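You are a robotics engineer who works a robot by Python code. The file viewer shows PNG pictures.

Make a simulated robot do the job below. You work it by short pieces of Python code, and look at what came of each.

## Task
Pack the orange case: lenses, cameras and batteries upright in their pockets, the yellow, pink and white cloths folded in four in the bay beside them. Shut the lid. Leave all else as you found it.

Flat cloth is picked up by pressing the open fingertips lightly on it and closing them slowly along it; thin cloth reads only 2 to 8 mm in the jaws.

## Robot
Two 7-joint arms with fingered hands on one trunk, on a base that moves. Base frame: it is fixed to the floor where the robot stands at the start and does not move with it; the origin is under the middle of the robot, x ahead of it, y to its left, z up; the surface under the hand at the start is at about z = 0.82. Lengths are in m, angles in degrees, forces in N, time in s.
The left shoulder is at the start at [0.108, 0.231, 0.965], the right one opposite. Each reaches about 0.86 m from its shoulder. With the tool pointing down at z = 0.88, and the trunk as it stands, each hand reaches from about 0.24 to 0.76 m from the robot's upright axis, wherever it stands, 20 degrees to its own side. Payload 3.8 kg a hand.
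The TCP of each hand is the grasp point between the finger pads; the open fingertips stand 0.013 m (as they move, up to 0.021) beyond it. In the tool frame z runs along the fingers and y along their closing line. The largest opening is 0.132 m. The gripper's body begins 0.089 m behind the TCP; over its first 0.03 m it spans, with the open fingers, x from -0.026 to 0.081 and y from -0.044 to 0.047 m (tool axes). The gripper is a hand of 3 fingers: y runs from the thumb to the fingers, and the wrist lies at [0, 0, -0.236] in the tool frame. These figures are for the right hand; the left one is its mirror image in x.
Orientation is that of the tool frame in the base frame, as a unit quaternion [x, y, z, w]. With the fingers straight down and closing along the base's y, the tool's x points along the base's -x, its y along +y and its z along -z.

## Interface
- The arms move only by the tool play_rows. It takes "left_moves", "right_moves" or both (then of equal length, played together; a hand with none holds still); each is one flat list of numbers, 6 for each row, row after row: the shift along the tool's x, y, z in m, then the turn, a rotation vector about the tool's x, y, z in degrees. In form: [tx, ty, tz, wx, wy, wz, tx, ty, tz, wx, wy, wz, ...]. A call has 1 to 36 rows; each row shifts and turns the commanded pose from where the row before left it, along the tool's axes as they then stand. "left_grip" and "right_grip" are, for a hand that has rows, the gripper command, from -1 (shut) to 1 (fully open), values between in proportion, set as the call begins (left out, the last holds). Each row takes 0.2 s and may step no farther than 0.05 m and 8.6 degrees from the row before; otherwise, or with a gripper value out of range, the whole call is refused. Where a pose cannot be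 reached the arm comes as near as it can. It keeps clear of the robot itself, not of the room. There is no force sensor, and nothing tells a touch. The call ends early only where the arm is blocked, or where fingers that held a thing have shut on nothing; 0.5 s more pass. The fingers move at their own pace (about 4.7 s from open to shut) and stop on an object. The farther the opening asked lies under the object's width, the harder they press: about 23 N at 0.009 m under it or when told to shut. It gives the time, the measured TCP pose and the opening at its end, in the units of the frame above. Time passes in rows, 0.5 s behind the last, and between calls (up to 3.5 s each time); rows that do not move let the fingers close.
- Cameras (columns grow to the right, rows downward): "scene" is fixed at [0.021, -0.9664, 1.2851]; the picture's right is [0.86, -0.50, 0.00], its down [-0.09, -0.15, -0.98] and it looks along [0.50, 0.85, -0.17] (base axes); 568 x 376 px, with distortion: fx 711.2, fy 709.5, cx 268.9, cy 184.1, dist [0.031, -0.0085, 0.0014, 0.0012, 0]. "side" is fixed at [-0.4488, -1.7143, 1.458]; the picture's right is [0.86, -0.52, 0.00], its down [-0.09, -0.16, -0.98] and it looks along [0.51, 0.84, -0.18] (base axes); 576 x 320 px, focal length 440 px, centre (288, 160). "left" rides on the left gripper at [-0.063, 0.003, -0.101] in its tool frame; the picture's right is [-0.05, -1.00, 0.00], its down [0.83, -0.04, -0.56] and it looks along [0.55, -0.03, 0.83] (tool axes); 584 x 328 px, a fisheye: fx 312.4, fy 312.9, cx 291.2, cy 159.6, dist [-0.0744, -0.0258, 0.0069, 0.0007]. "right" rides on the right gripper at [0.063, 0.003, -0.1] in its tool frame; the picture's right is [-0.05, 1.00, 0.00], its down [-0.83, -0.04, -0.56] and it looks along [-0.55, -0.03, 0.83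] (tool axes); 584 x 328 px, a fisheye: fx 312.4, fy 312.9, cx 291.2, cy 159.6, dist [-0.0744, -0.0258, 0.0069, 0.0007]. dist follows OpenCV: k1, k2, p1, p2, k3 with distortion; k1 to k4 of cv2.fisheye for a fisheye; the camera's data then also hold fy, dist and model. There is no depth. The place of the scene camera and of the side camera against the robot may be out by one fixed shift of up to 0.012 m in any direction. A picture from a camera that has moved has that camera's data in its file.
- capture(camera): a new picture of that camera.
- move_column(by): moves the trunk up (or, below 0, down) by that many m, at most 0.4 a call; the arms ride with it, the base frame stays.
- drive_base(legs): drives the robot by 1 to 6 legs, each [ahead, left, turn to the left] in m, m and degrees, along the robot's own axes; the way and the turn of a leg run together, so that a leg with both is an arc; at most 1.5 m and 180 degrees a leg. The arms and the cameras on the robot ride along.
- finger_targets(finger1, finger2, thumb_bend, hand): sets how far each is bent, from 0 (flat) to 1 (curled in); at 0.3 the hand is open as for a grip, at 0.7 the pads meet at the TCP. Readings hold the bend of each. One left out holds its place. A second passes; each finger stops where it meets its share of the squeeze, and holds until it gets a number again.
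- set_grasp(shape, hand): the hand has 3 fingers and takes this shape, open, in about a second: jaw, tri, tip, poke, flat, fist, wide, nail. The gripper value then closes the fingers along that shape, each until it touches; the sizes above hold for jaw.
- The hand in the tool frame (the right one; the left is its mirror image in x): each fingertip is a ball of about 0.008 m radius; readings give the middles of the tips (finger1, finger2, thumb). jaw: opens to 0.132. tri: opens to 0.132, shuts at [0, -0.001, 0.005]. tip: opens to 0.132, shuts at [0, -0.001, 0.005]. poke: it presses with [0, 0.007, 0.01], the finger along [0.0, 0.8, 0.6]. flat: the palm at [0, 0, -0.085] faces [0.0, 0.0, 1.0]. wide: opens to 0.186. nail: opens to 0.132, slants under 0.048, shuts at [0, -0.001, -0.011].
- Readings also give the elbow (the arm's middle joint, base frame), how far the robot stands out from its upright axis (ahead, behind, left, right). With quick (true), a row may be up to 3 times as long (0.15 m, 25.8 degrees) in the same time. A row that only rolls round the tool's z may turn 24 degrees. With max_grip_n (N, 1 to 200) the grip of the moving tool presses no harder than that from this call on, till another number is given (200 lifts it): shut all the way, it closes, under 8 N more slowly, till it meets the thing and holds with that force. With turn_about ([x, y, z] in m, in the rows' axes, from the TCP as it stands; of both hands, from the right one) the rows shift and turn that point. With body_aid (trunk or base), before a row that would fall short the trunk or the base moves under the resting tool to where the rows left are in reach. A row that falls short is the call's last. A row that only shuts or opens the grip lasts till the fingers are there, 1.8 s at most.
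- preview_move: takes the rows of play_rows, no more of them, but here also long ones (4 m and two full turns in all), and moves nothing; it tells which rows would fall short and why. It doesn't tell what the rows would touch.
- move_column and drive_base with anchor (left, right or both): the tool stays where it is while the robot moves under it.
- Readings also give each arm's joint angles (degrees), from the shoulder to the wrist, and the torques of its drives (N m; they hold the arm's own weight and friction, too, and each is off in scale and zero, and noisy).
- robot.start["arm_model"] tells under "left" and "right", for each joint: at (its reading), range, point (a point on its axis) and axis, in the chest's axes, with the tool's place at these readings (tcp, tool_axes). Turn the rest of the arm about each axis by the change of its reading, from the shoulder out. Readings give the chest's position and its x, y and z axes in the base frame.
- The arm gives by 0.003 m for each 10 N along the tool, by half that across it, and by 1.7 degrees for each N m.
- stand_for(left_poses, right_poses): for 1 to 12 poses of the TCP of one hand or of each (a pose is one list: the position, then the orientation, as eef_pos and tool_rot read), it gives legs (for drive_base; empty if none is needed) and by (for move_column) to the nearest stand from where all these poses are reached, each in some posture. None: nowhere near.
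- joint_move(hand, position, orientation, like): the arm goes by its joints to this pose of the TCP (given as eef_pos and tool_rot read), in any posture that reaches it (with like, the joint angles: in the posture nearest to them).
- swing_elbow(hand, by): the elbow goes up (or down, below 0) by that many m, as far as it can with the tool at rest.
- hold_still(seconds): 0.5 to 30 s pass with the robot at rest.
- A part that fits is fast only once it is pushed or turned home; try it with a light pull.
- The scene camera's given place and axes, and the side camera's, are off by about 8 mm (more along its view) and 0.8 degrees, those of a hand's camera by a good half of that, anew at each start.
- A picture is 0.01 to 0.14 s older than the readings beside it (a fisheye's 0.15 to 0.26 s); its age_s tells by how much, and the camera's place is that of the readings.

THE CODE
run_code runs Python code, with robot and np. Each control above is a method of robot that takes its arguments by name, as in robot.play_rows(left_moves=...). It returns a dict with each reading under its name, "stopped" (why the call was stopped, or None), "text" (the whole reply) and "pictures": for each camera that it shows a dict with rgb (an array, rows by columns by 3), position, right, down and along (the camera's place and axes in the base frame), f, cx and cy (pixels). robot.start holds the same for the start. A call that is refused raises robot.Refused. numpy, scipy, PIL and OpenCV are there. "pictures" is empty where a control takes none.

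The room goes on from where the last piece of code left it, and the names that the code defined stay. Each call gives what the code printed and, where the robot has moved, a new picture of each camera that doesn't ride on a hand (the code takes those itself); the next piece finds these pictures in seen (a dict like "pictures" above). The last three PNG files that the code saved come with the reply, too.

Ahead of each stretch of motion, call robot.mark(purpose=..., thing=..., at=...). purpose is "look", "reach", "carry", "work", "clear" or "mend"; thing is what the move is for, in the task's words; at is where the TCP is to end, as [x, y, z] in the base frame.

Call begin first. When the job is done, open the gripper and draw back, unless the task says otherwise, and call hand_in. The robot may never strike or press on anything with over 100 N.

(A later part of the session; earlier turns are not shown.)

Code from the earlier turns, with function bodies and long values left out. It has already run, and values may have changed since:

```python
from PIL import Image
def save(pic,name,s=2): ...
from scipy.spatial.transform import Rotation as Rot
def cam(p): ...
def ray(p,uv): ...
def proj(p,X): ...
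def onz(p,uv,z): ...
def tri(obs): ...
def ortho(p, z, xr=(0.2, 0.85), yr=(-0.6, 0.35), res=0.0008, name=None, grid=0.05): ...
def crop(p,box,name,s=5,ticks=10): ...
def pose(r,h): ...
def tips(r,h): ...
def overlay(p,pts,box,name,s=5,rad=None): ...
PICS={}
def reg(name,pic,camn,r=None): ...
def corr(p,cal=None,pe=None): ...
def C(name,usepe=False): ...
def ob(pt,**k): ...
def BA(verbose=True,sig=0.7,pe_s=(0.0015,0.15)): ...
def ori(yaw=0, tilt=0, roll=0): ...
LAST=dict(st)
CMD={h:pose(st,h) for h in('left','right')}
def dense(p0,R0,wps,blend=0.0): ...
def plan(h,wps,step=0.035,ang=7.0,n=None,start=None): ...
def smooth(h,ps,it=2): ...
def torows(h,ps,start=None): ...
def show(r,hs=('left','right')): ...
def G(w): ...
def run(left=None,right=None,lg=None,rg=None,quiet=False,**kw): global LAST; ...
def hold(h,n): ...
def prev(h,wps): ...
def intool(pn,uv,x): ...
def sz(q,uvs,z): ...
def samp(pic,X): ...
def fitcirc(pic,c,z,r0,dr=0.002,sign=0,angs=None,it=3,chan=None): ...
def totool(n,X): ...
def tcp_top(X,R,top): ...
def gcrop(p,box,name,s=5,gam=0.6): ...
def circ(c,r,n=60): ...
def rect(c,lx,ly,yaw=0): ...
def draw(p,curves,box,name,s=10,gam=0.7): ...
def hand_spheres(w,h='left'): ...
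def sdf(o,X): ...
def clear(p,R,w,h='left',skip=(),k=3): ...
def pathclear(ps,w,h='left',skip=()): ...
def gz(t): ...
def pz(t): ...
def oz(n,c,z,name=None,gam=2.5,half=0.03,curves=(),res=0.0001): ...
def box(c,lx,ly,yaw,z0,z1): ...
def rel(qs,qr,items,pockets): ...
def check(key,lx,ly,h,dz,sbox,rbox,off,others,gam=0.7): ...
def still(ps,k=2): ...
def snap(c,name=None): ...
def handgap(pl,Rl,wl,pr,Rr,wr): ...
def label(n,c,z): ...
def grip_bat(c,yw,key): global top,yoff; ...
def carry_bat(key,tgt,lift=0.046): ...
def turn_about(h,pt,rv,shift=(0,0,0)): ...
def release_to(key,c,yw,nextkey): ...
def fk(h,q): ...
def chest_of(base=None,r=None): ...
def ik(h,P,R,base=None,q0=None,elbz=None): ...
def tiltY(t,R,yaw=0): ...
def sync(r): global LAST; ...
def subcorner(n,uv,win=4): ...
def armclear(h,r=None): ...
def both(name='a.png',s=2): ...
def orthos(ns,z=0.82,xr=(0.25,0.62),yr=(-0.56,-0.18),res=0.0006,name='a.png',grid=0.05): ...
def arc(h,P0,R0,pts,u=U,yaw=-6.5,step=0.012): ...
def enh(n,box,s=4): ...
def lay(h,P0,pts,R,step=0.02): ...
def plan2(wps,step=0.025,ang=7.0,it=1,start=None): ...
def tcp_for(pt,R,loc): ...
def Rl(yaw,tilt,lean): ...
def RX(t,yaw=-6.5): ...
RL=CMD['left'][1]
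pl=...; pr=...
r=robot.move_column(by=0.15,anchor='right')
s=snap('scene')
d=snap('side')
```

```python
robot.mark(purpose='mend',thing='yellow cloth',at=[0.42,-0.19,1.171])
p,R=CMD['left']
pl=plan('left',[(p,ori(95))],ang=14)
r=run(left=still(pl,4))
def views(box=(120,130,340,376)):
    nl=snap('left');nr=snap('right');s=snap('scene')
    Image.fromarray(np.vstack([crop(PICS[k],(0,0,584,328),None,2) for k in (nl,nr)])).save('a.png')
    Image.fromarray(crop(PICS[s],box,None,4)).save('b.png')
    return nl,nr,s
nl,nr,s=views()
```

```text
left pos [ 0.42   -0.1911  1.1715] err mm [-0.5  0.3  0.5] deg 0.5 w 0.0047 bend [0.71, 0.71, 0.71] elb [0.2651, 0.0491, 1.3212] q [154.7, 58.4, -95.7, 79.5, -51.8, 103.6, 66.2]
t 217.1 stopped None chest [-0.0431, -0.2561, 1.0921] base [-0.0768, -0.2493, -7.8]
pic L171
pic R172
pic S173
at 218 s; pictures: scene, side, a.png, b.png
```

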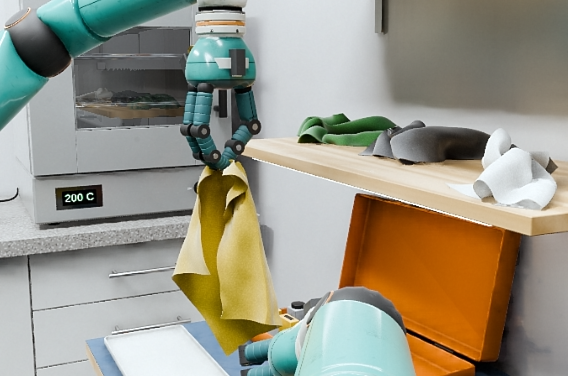

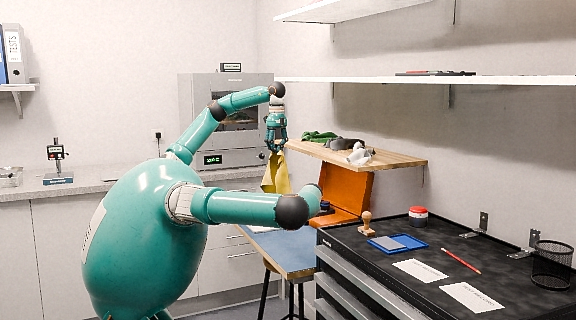

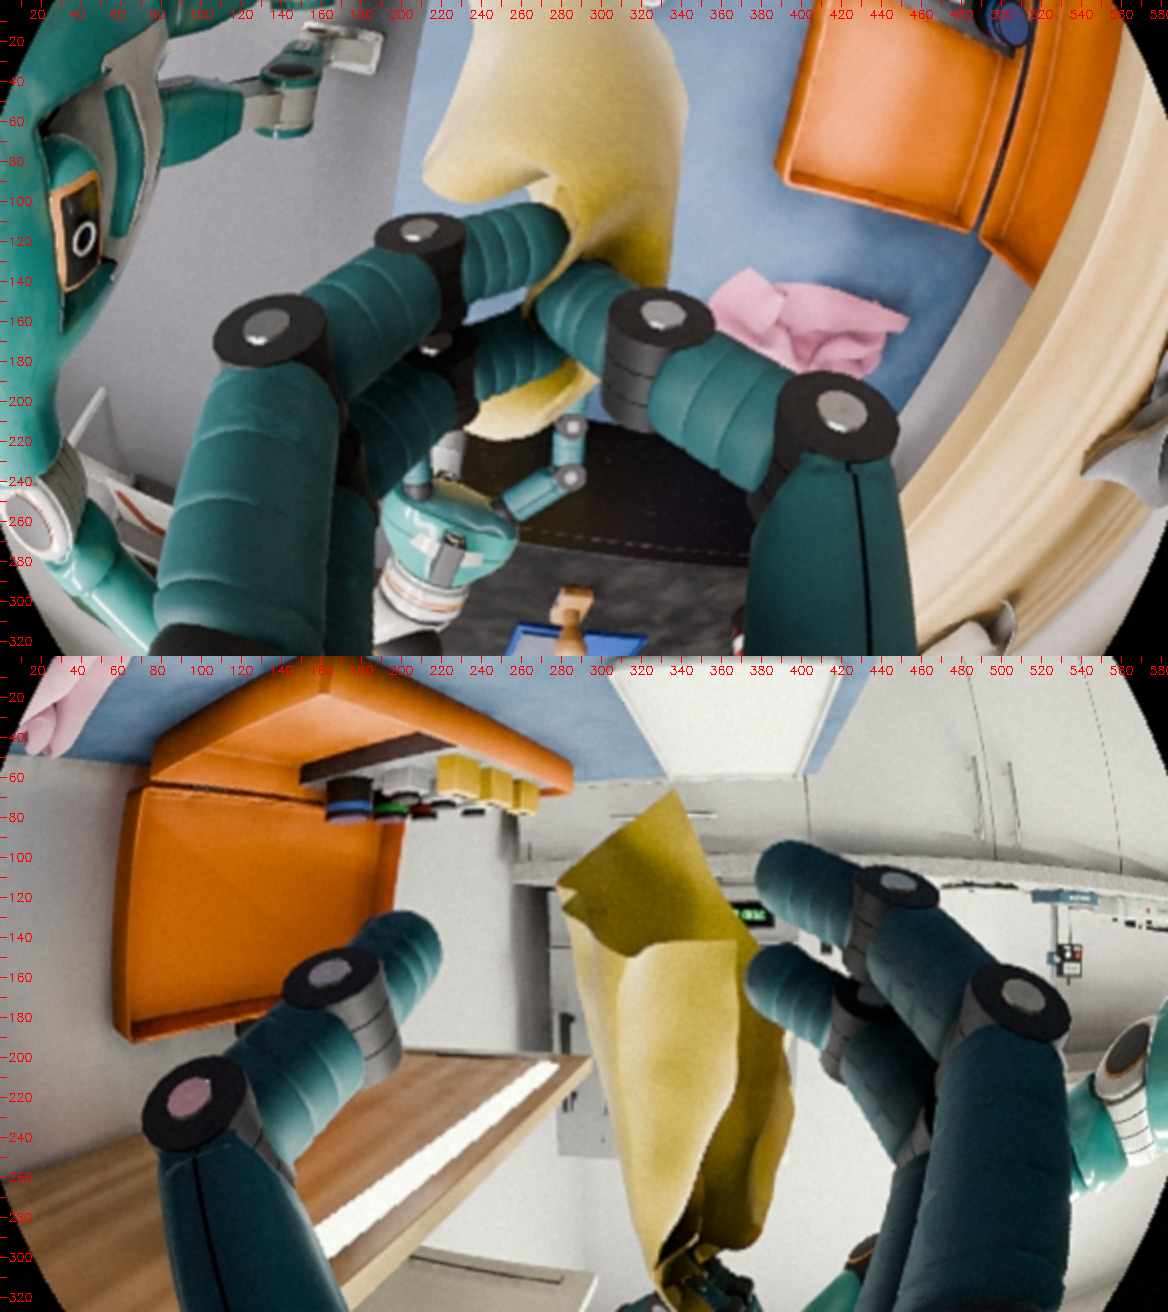

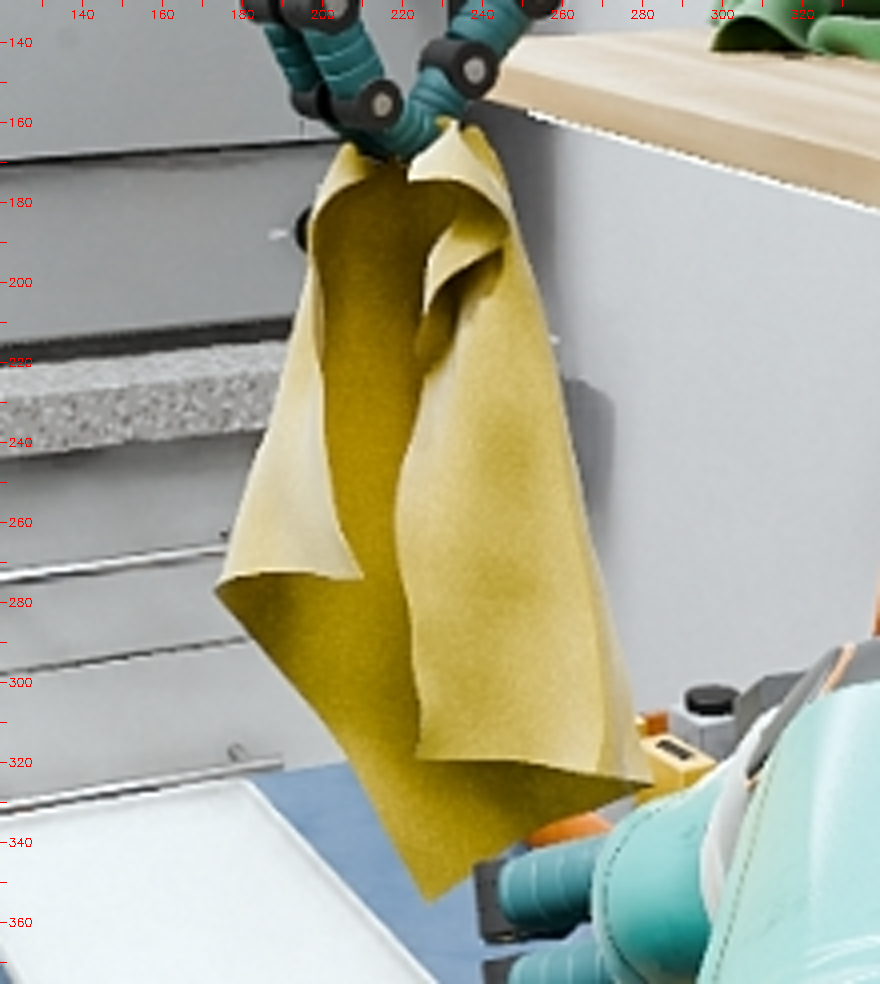

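```python
def T2(*obs):
    X,e=tri([(C(n),uv) for n,uv in obs]); print(X.round(4),e); return X
TR=T2(('S173',(223.5,319)),('R172',(367,141.5)))
f1=T2(('S173',(268,322)),('R172',(314,150)))
BR=T2(('S173',(227,355)),('R172',(337,67)))
f2=T2(('S173',(282,326)),('R172',(278,113)))
# BL: along the scene ray, seen from the others
o,d=ray(C('S173'),(210,274))
for t in np.arange(0.80,0.98,0.02):
    X=o+d[0]*t; print(X.round(3),np.round(proj(C('R172'),X),0),np.round(proj(C('L171'),X),0),np.linalg.norm(X-[0.42,-0.191,1.166]).round(3))
o,d=ray(C('S173'),(174,277))
for t in np.arange(0.84,1.02,0.02):
    X=o+d[0]*t; print('f',X.round(3),np.round(proj(C('R172'),X),0),np.round(proj(C('L171'),X),0))
```

```text
[ 0.3942 -0.2323  0.9875] [0.0012, 0.0012]
[ 0.4255 -0.2796  0.9907] [0.0012, 0.0012]
[ 0.4274 -0.1767  0.9156] [0.0021, 0.0021]
[ 0.4699 -0.2379  0.9632] [0.0022, 0.0022]
[ 0.358 -0.27   1.058] [[410. 244.]] [[202. 148.]] 0.147
[ 0.367 -0.252  1.052] [[400. 228.]] [[213. 128.]] 0.14
[ 0.375 -0.235  1.046] [[391. 214.]] [[225. 107.]] 0.135
[ 0.384 -0.218  1.041] [[383. 202.]] [[237.  86.]] 0.133
[ 0.392 -0.201  1.035] [[376. 191.]] [[250.  65.]] 0.134
[ 0.401 -0.184  1.029] [[369. 181.]] [[264.  44.]] 0.138
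[ 0.409 -0.166  1.023] [[363. 172.]] [[277.  24.]] 0.145
[ 0.418 -0.149  1.018] [[358. 164.]] [[290.   5.]] 0.154
[ 0.426 -0.132  1.012] [[353. 157.]] [[303. -13.]] 0.165
f [ 0.337 -0.218  1.045] [[435. 207.]] [[182.  84.]]
f [ 0.345 -0.201  1.039] [[426. 195.]] [[192.  62.]]
f [ 0.352 -0.183  1.033] [[418. 185.]] [[204.  41.]]
f [ 0.36  -0.165  1.027] [[410. 176.]] [[216.  19.]]
f [ 0.367 -0.148  1.022] [[404. 168.]] [[229.  -1.]]
f [ 0.375 -0.13   1.016] [[397. 160.]] [[241. -21.]]
f [ 0.383 -0.113  1.01 ] [[392. 153.]] [[254. -39.]]
f [ 0.39  -0.095  1.005] [[386. 147.]] [[266. -55.]]
f [ 0.398 -0.077  0.999] [[381. 142.]] [[278. -70.]]
f [ 0.405 -0.06   0.993] [[377. 137.]] [[290. -84.]]
at 218 s; pictures: none, as the robot has not moved
```

```python
robot.mark(purpose='reach',thing='yellow cloth',at=[0.462,-0.217,1.0])
p,R=CMD['left']
pl=plan('left',[(p,ori(175))],ang=14)
Rg=RX(80,-28); ez=Rg.apply([0,0,1]); 
pg=np.array([0.462,-0.217,1.0])
pr=hold('right',2)+plan('right',[(pg-ez*0.075,Rg)],n=6)
print(pathclear(pr,0.045,'right'),ik('right',pg,Rg))
r=run(left=pl,right=still(pr,3),rg=G(0.045))
nl,nr,s=views((130,130,350,376))
```

```text
[('chest', 51.2), ('stamp', 120.1), ('table', 123.2), ('shelf', 139.1)] (array([ 111.,   58.,  -91.,  113.,  142.,   12., -140.]), 0.0, array([ 0.234, -0.682,  1.13 ]))
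left pos [ 0.4205 -0.1912  1.1712] err mm [0.  0.2 0.2] deg 0.1 w 0.0045 bend [0.71, 0.71, 0.71] elb [0.246, 0.042, 1.343] q [161.4, 57.2, -107.6, 79.6, -46.2, 98.6, 142.4]
right pos [ 0.427  -0.2826  1.0129] err mm [-0.3 -0.4 -0.1] deg 0.3 w 0.0465 bend [0.56, 0.56, 0.56] elb [0.181, -0.7361, 1.1499] q [111.4, 71.3, -93.1, 122.5, 119.0, 9.8, -117.7]
t 220.5 stopped None chest [-0.0437, -0.2562, 1.0935] base [-0.0767, -0.2493, -7.8]
pic L174
pic R175
pic S176
at 221 s; pictures: scene, side, a.png, b.png
```

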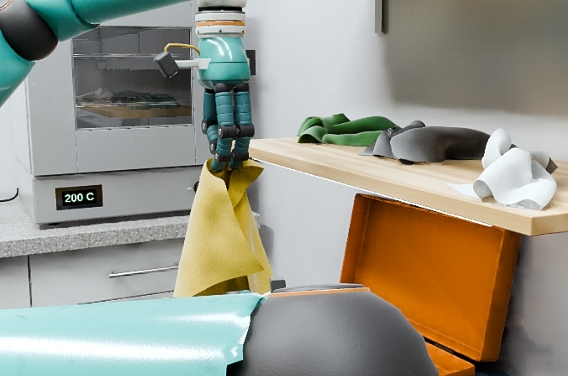

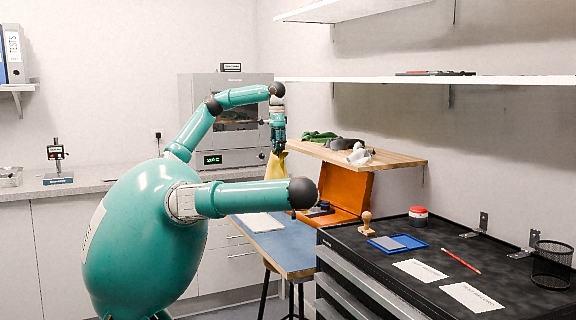

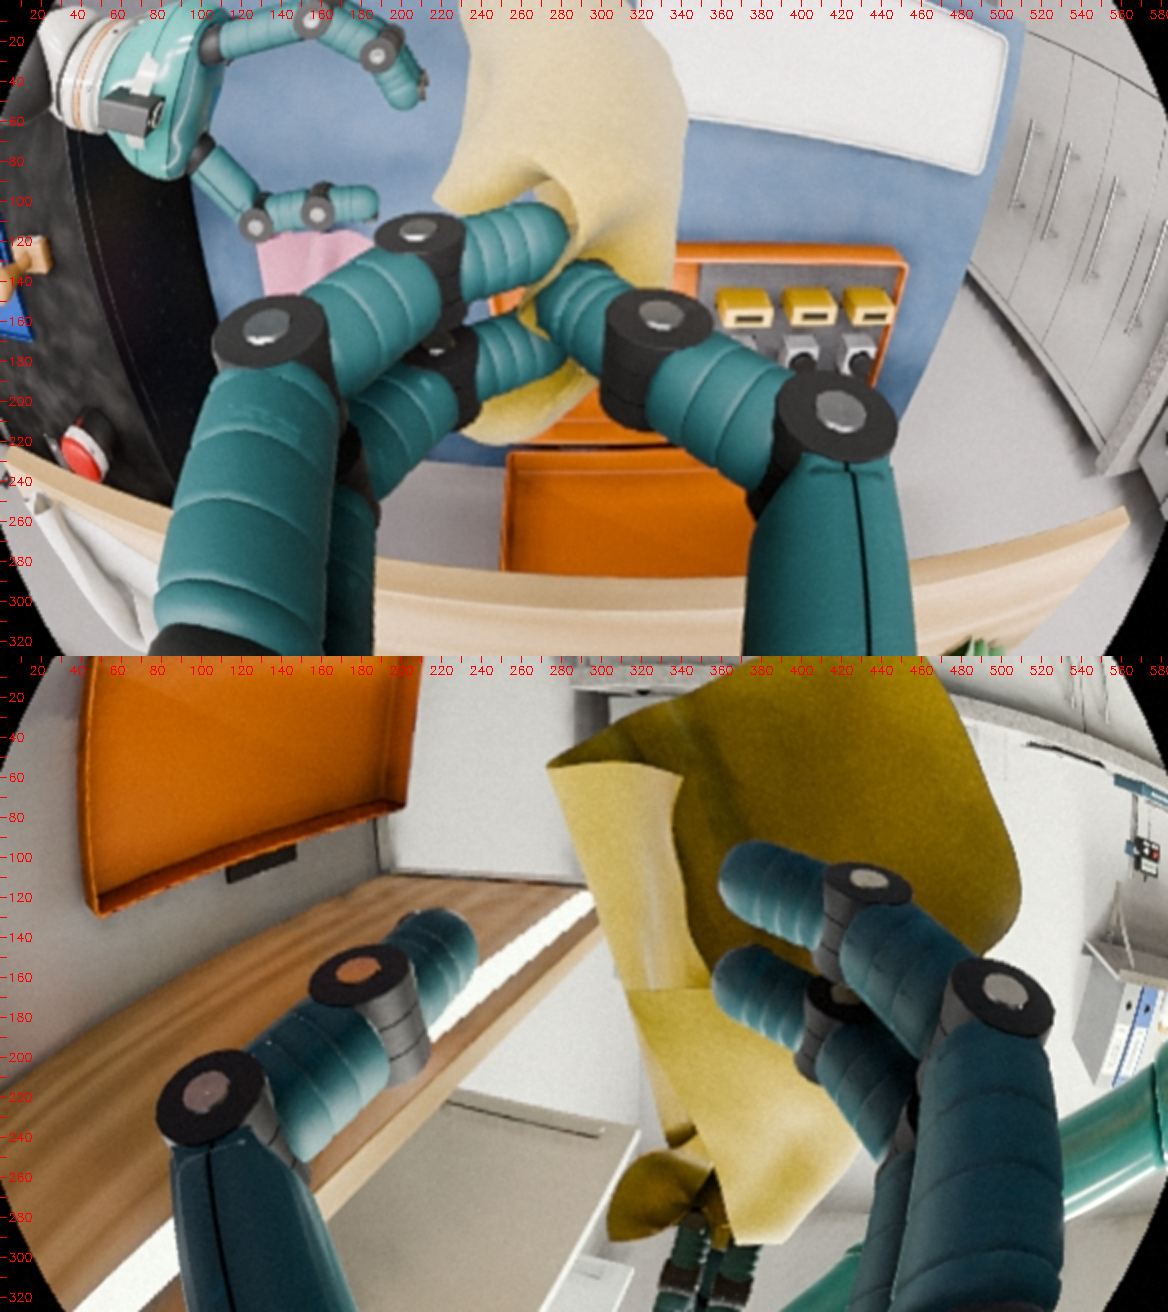

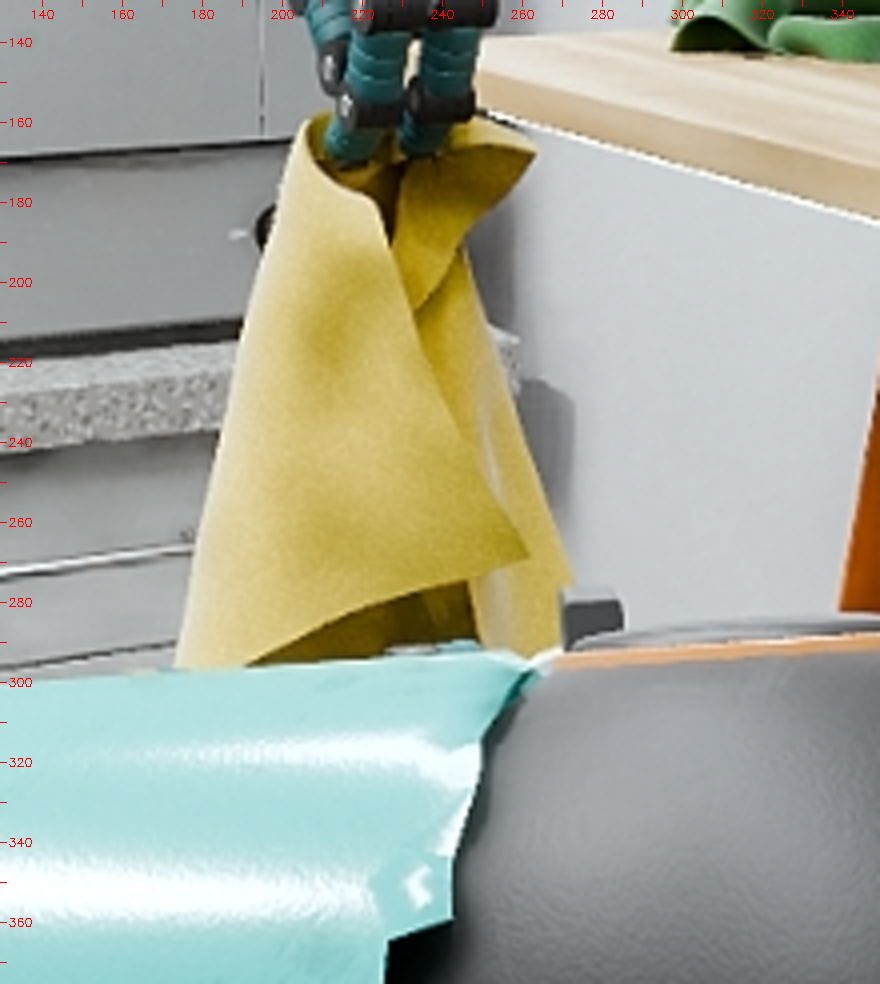

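```python
BL=T2(('S176',(261.5,268.5)),('R175',(312,166)))
def along(n,uv,ts,others):
    o,d=ray(C(n),uv)
    for t in ts:
        X=o+d[0]*t; print(round(t,3),X.round(4),[np.round(proj(C(k),X),0).ravel().tolist() for k in others])
along('R175',(341,59),np.arange(0.14,0.21,0.01),['S176','L174'])
print()
along('R175',(273,55),np.arange(0.17,0.26,0.01),['S176','L174'])
print()
along('R175',(344,150),np.arange(0.14,0.21,0.01),['S176'])
```

```text
[ 0.4434 -0.2391  1.0431] [0.0006, 0.0006]
0.14 [ 0.425  -0.2451  0.985 ] [[252.0, 319.0], [230.0, 51.0]]
0.15 [ 0.4284 -0.2357  0.986 ] [[250.0, 315.0], [240.0, 54.0]]
0.16 [ 0.4317 -0.2264  0.987 ] [[249.0, 312.0], [250.0, 57.0]]
0.17 [ 0.435 -0.217  0.988] [[248.0, 308.0], [259.0, 59.0]]
0.18 [ 0.4384 -0.2076  0.989 ] [[246.0, 305.0], [269.0, 62.0]]
0.19 [ 0.4417 -0.1982  0.99  ] [[245.0, 301.0], [280.0, 66.0]]
0.2 [ 0.445  -0.1889  0.991 ] [[244.0, 298.0], [290.0, 69.0]]

0.17 [ 0.4681 -0.2326  0.9846] [[277.0, 309.0], [247.0, 91.0]]
0.18 [ 0.4733 -0.2241  0.9854] [[277.0, 306.0], [256.0, 96.0]]
0.19 [ 0.4786 -0.2156  0.9862] [[277.0, 303.0], [264.0, 100.0]]
0.2 [ 0.4839 -0.2072  0.987 ] [[277.0, 300.0], [273.0, 105.0]]
0.21 [ 0.4891 -0.1987  0.9878] [[277.0, 297.0], [282.0, 110.0]]
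0.22 [ 0.4944 -0.1903  0.9886] [[277.0, 294.0], [290.0, 114.0]]
0.23 [ 0.4997 -0.1818  0.9894] [[277.0, 291.0], [299.0, 119.0]]
0.24 [ 0.505  -0.1733  0.9902] [[277.0, 288.0], [307.0, 124.0]]
0.25 [ 0.5102 -0.1649  0.991 ] [[277.0, 285.0], [316.0, 128.0]]

0.14 [ 0.4207 -0.2541  1.0246] [[252.0, 290.0]]
0.15 [ 0.4237 -0.2454  1.0284] [[251.0, 284.0]]
0.16 [ 0.4267 -0.2367  1.0322] [[249.0, 279.0]]
0.17 [ 0.4298 -0.2279  1.036 ] [[248.0, 274.0]]
0.18 [ 0.4328 -0.2192  1.0399] [[246.0, 268.0]]
0.19 [ 0.4358 -0.2105  1.0437] [[245.0, 263.0]]
0.2 [ 0.4388 -0.2018  1.0475] [[244.0, 259.0]]
at 221 s; pictures: none, as the robot has not moved
```

```python
Rg=RX(82,-40); ez=Rg.apply([0,0,1]); pg=np.array([0.4425,-0.236,0.999])-ez*0.003
pr=smooth('right',plan('right',[(pg-ez*0.04,Rg,0.012),(pg,Rg,0.012)]),1)
print(len(pr),pathclear(pr,0.045,'right'),ik('right',pg,Rg))
r=run(right=still(pr,3))
nl,nr,s=views((130,130,350,376))
```

```text
6 [('chest', 105.1), ('table', 105.4), ('shelf', 152.1), ('tray', 162.5)] (array([ 124.,   58., -109.,  126.,  150.,   38., -140.]), 0.0, array([ 0.232, -0.669,  1.184]))
right pos [ 0.4402 -0.2381  0.9986] err mm [-0.4  0.2 -0.8] deg 0.3 w 0.0465 bend [0.56, 0.56, 0.56] elb [0.232, -0.6621, 1.1951] q [126.9, 56.7, -112.7, 125.5, 148.0, 39.5, -136.1]
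t 224.1 stopped None chest [-0.0436, -0.2561, 1.0935] base [-0.0768, -0.2493, -7.8]
pic L177
pic R178
pic S179
at 224 s; pictures: scene, side, a.png, b.png
```

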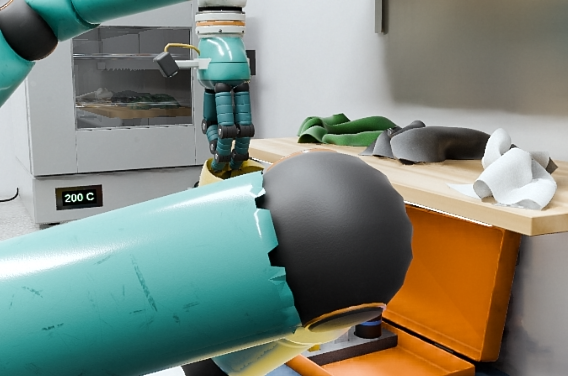

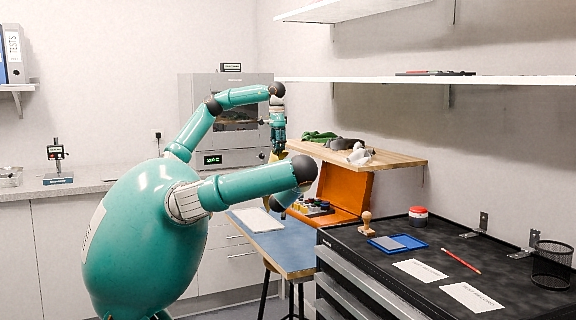

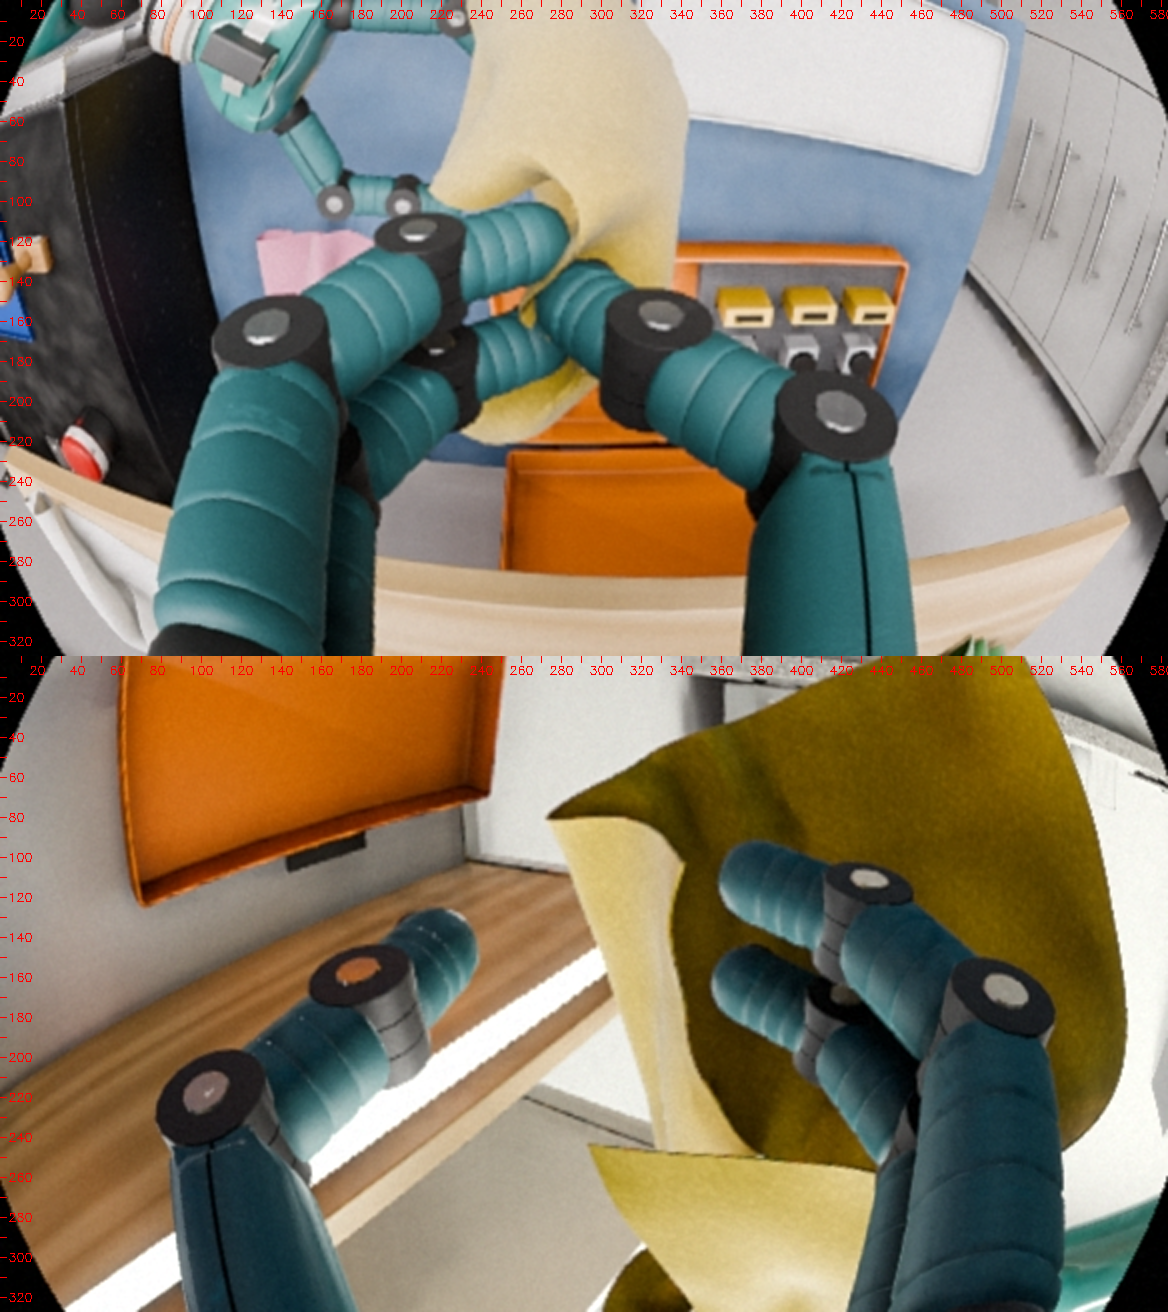

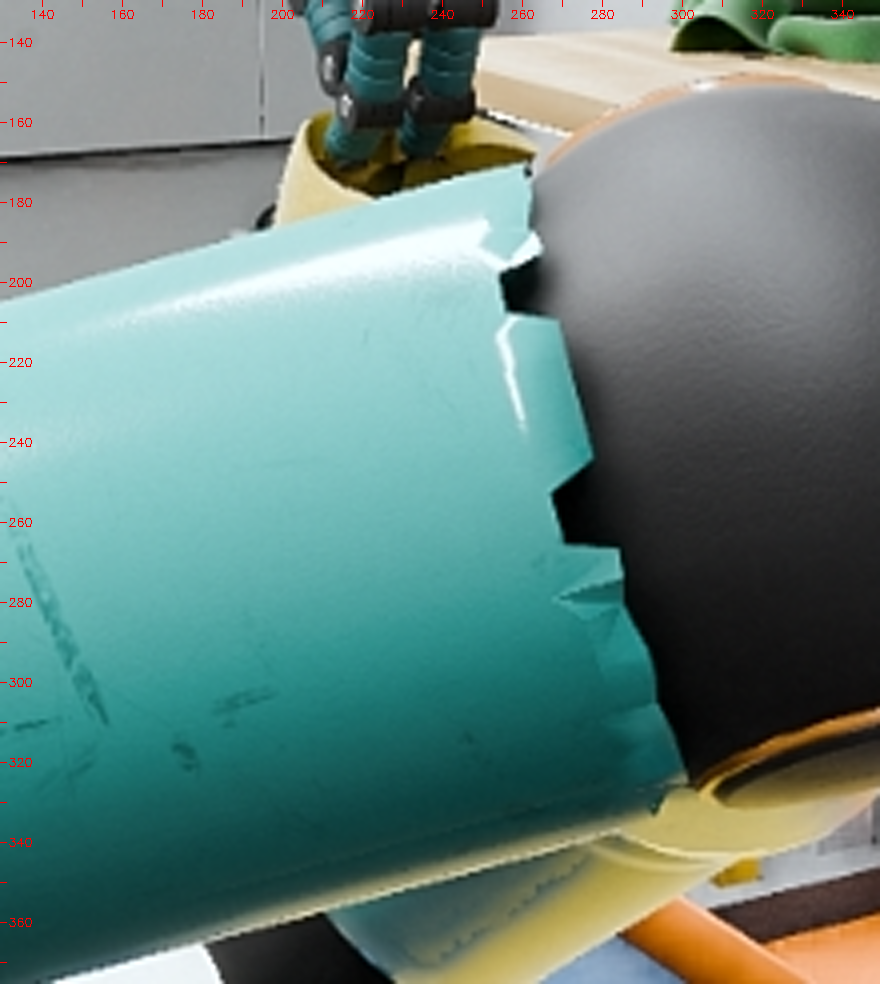

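```python
def intool(X,h): p,R=pose(LAST,h); return R.inv().apply(np.array(X)-p).round(4)
X=T2(('R175',(341,59)),('R178',(342,103))); print(intool(X,'right'))
X=T2(('R175',(273,55)),('R178',(273,81))); print(intool(X,'right'))
X=T2(('R175',(312,166)),('R178',(293,243))); print(intool(X,'right'))
```

```text
[ 0.4359 -0.216   0.9875] [0.0008, 0.0008]
[0.009  0.0174 0.0157]
[ 0.489  -0.1998  0.987 ] [0.0008, 0.0008]
[ 0.0029 -0.013   0.0616]
[ 0.4408 -0.2455  1.04  ] [0.0002, 0.0002]
[-0.0402 -0.0052 -0.0112]
at 224 s; pictures: none, as the robot has not moved
```

```python
p,R=CMD['right']
pr=plan('right',[(p+R.apply([-0.004,0.011,0.028]),R,0.011)])
r=run(right=pr+[pr[-1]]*6,rg=-1,max_grip_n=23)
print(r['right_fingertips'])
nl,nr=both('a.png')
```

```text
right pos [ 0.4487 -0.21    0.9987] err mm [-1.6 -0.5 -0.8] deg 0.3 w 0.0 bend [0.71, 0.71, 0.7] elb [0.2478, -0.635, 1.1961] q [127.9, 51.3, -112.1, 122.1, 151.4, 40.9, -136.4]
t 226.4 stopped None chest [-0.0436, -0.2561, 1.0935] base [-0.0768, -0.2493, -7.8]
[[0.0118, 0.0053, 0.0071], [-0.0127, 0.0035, 0.0076], [-0.0004, -0.0096, 0.0063]]
pic L180
pic R181
at 227 s; pictures: scene, side, a.png
```

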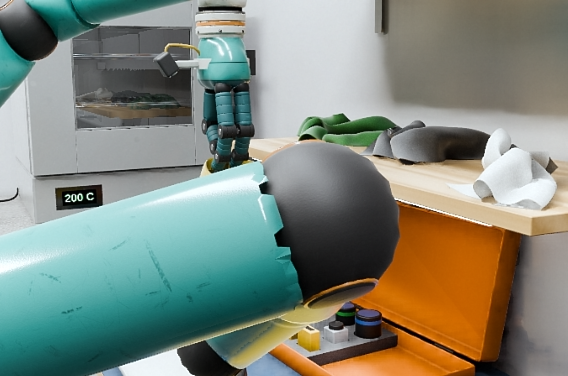

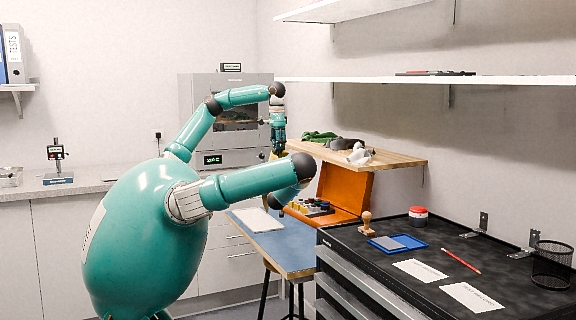

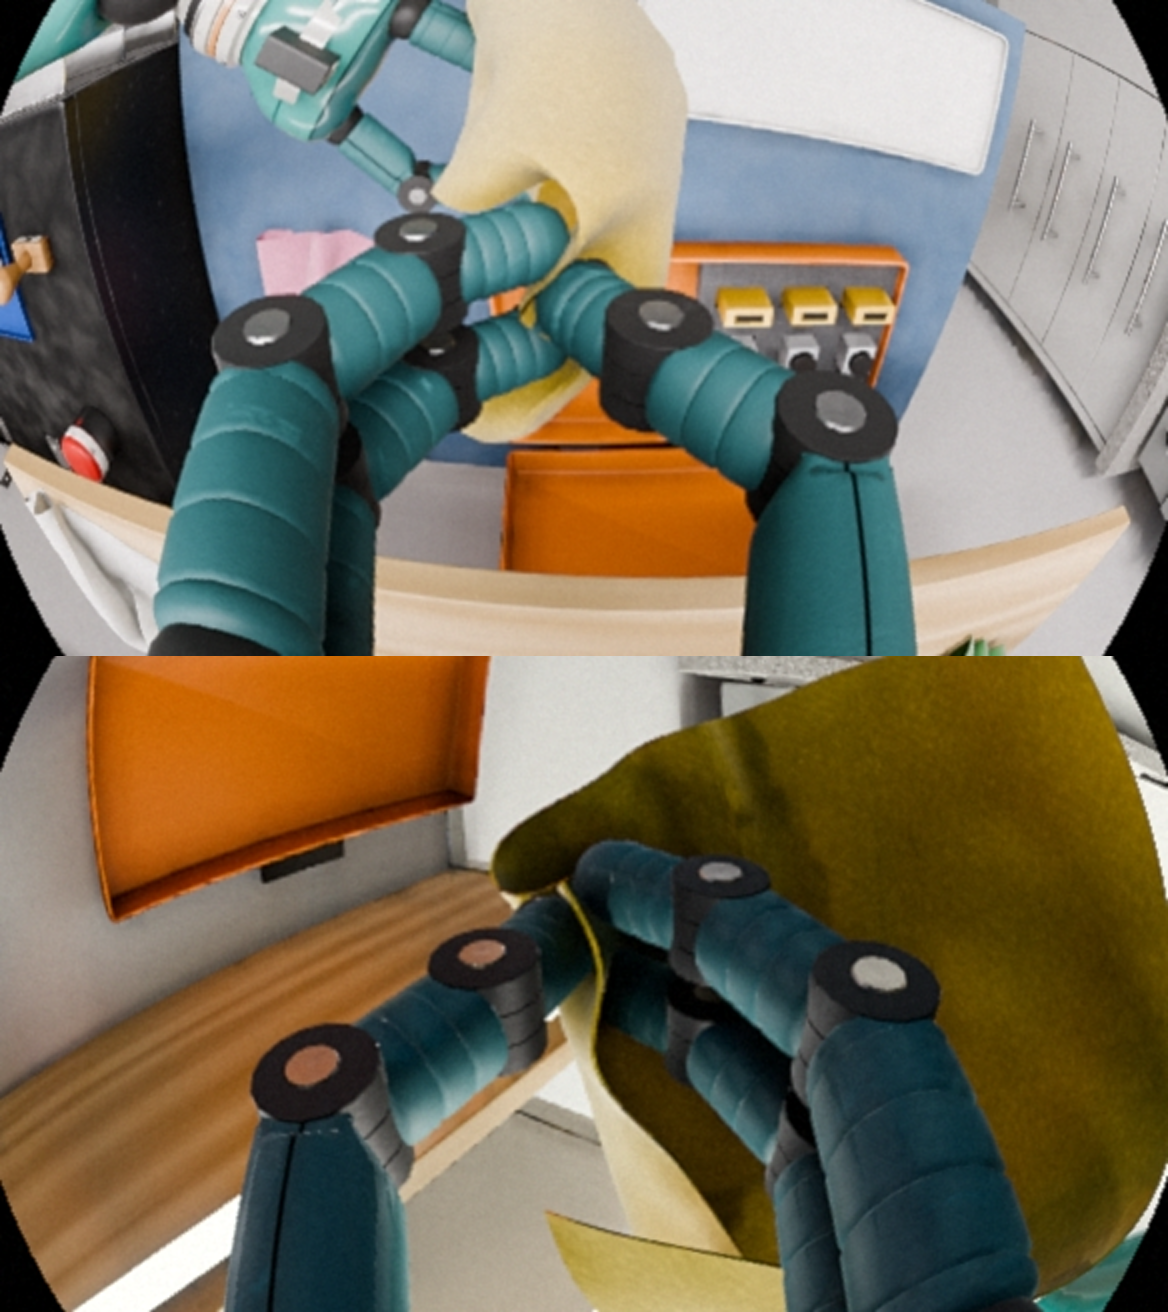

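```python
robot.mark(purpose='mend',thing='yellow cloth',at=[0.43,-0.34,1.2])
def RT(t,tilt=0,yaw=-6.5): return tiltY(tilt,RX(t,yaw),yaw)
wps=[((0.42,-0.19,1.171),ori(135),(0.43,-0.31,1.06),RX(60,-25)),
     ((0.425,-0.18,1.15),RT(-15),(0.43,-0.36,1.15),RT(30,8)),
     ((0.43,-0.20,1.09),RT(-45),(0.43,-0.35,1.195),RT(12,18)),
     ((0.43,-0.235,1.045),RT(-72),(0.43,-0.34,1.20),RT(5,22))]
pl,pr=plan2(wps,0.03,ang=8.2,it=1)
print(len(pl),pathclear(pl,0,'left'),pathclear(pr,0,'right'),min(handgap(a[0],a[1],0,b[0],b[1],0.0) for a,b in zip(pl,pr)))
print([round(float(np.linalg.norm(a[0]-b[0])),3) for a,b in zip(pl,pr)])
def ikpath(h,ps,k=3):
    q=None;out=[]
    for i,(p,R) in enumerate(ps):
        if i%k==k-1 or i==len(ps)-1:
            q,e,el=ik(h,p,R,q0=q); out.append((i,q.astype(int).tolist(),e,el.tolist()))
    return out
for o in ikpath('left',pl,4): print(o)
for o in ikpath('right',pr,4): print(o)
print(robot.preview_move(left_moves=torows('left',pl),right_moves=torows('right',pr))['text'])
```

```text
20 [('shelf', 86.7), ('upper', 124.3), ('tray', 160.4), ('table', 172.4)] [('shelf', 78.7), ('table', 126.8), ('upper', 140.4), ('chest', 144.4)] 0.11219802142629814
[0.166, 0.16, 0.158, 0.159, 0.161, 0.16, 0.159, 0.159, 0.162, 0.166, 0.172, 0.176, 0.175, 0.173, 0.176, 0.18, 0.182, 0.182, 0.184, 0.187]
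(3, [158, 58, -102, 80, -49, 101, 113], 0.0, [0.255, 0.048, 1.332])
(7, [153, 64, -95, 85, -51, 97, 85], 0.0, [0.259, 0.08, 1.313])
(11, [146, 70, -89, 88, -50, 93, 54], 0.0, [0.266, 0.11, 1.283])
(15, [128, 84, -86, 101, -36, 64, 40], 0.0, [0.248, 0.184, 1.219])
(19, [101, 84, -75, 106, -12, 44, 10], 0.0, [0.252, 0.206, 1.146])
(3, [142, 70, -114, 119, 153, -3, -135], 0.0, [0.167, -0.702, 1.257])
(7, [154, 70, -116, 105, 152, -36, -134], 0.0, [0.143, -0.689, 1.3])
(11, [161, 62, -116, 89, 150, -63, -140], 0.0, [0.146, -0.646, 1.335])
(15, [169, 53, -114, 84, 135, -73, -128], 0.0, [0.136, -0.592, 1.372])
(19, [170, 49, -111, 84, 128, -77, -122], 0.0, [0.14, -0.569, 1.378])
every row is in reach
left fingertips at the last pose, as now bent (base frame): [[0.422, -0.233, 1.033], [0.423, -0.241, 1.056], [0.432, -0.235, 1.045]]
right fingertips at the last pose, as now bent (base frame): [[0.428, -0.351, 1.192], [0.431, -0.327, 1.196], [0.436, -0.34, 1.198]]
at 228 s; pictures: scene, side
```

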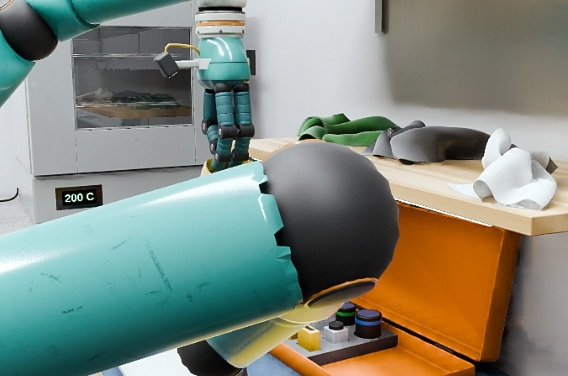

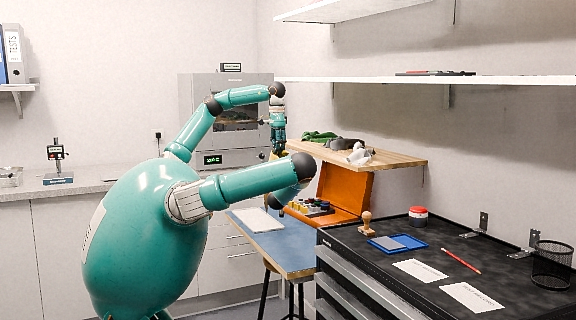

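```python
wps[2]=((0.43,-0.21,1.095),RT(-45),(0.43,-0.35,1.195),RT(12,18))
wps[3]=((0.43,-0.25,1.05),RT(-72),(0.43,-0.34,1.20),RT(5,22))
pl,pr=plan2(wps,0.03,ang=8.2,it=1)
print(max(np.linalg.norm(a[0]-b[0]) for a,b in zip(pl,pr)),min(handgap(a[0],a[1],0,b[0],b[1],0.0) for a,b in zip(pl,pr)))
r=run(left=still(pl,1),right=still(pr,1))
nl,nr,s=views((190,100,410,376))
```

```text
0.17543953571519816 0.11219802142629814
left pos [ 0.4294 -0.2504  1.0503] err mm [-0.6 -0.4  0.3] deg 0.3 w 0.0035 bend [0.71, 0.71, 0.71] elb [0.26, 0.1991, 1.142] q [101.1, 82.3, -72.7, 105.8, -14.3, 42.9, 12.8]
right pos [ 0.4293 -0.3392  1.1995] err mm [-0.7  0.8 -0.5] deg 0.3 w 0.0 bend [0.73, 0.72, 0.7] elb [0.1851, -0.5919, 1.3321] q [155.0, 50.7, -86.5, 84.1, 112.4, -89.6, -114.9]
t 233.0 stopped None chest [-0.0437, -0.2561, 1.0934] base [-0.0768, -0.2493, -7.8]
pic L182
pic R183
pic S184
at 234 s; pictures: scene, side, a.png, b.png
```

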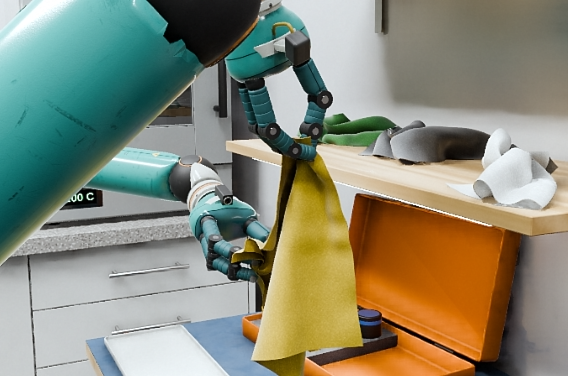

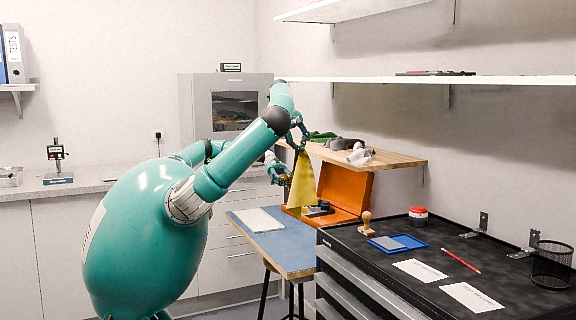

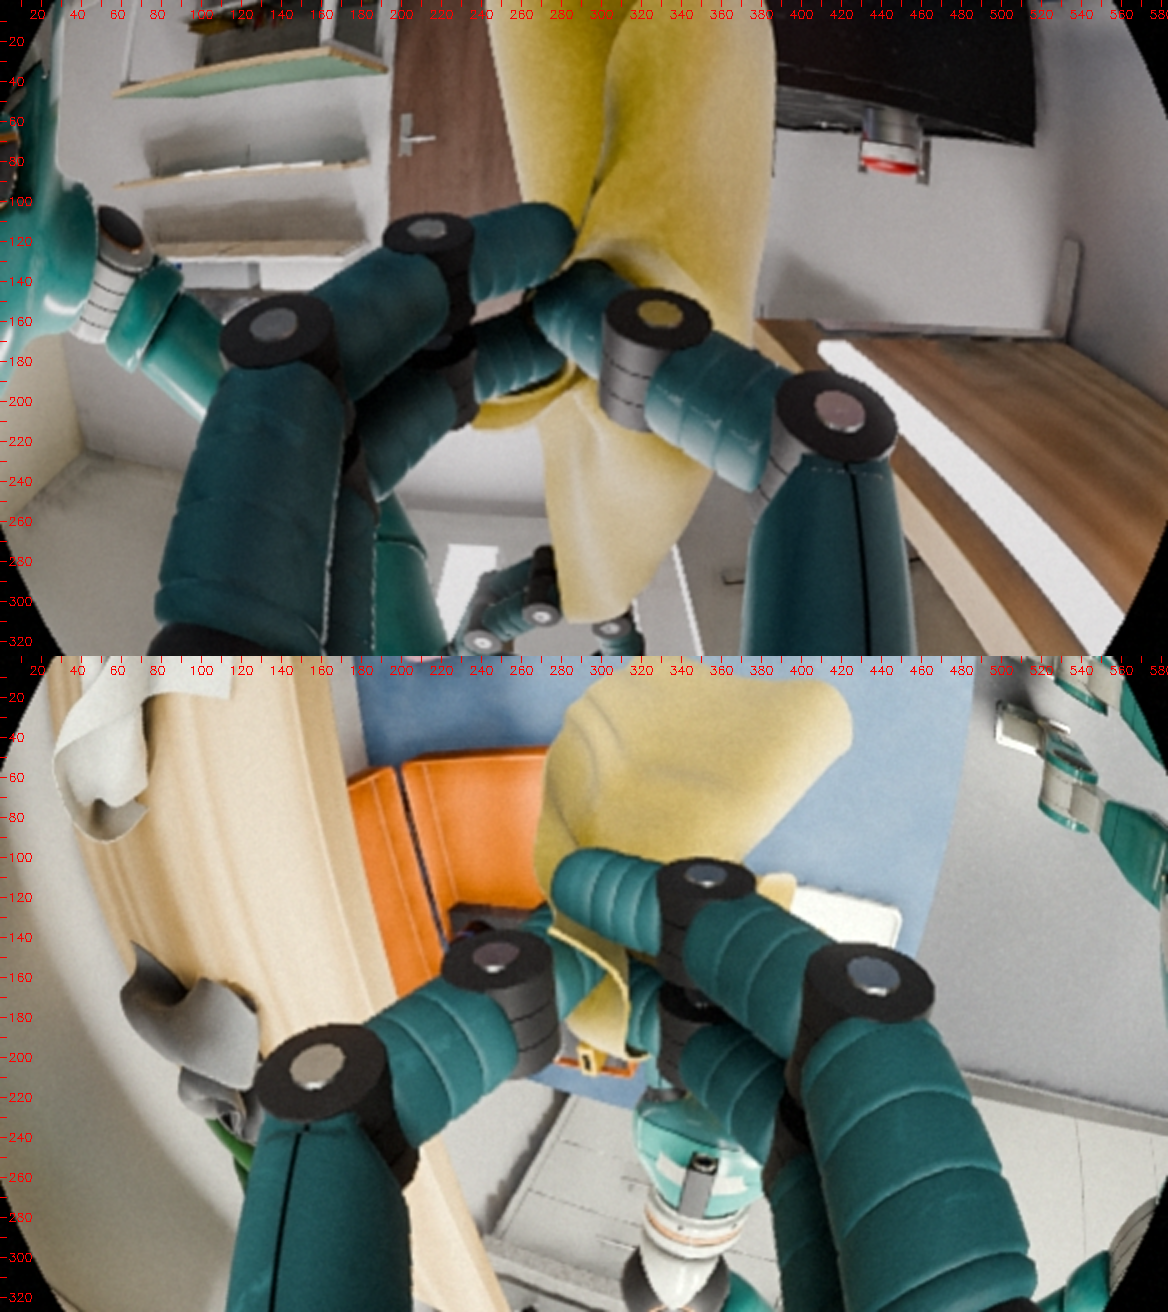

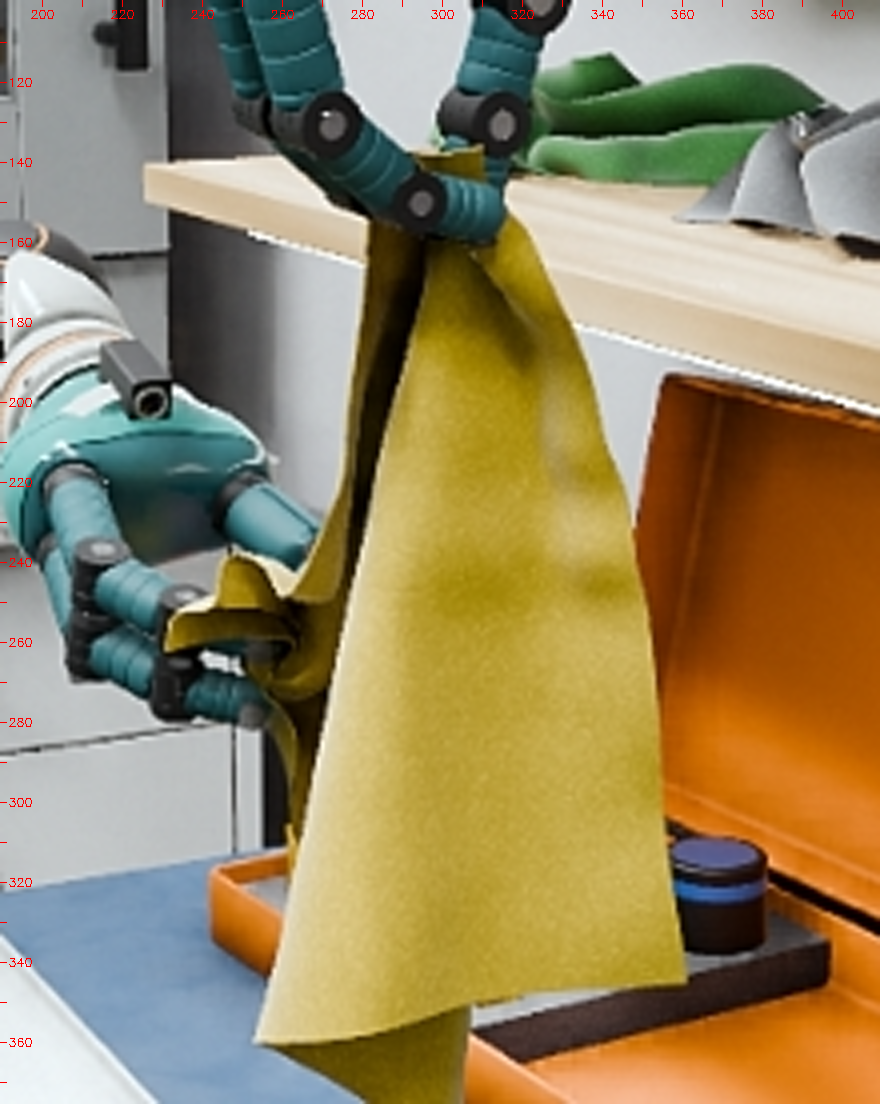

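```python
robot.mark(purpose='reach',thing='yellow cloth',at=[0.43,-0.19,1.0])
p,R=CMD['left']
pl=hold('left',3)+smooth('left',plan('left',[(p+[0,0.025,-0.012],R,0.014),((0.43,-0.185,1.0),RT(-78),0.02)]),1)
r=run(left=still(pl,4),lg=G(0.046))
nl,nr,s=views((190,100,410,376))
```

```text
left pos [ 0.4298 -0.1845  0.9998] err mm [-0.2  0.5 -0.2] deg 0.4 w 0.0467 bend [0.56, 0.56, 0.56] elb [0.229, 0.2301, 1.113] q [84.7, 87.1, -67.6, 103.3, -3.8, 50.2, -6.0]
t 236.9 stopped None chest [-0.0436, -0.2561, 1.0934] base [-0.0768, -0.2493, -7.8]
pic L185
pic R186
pic S187
at 238 s; pictures: scene, side, a.png, b.png
```

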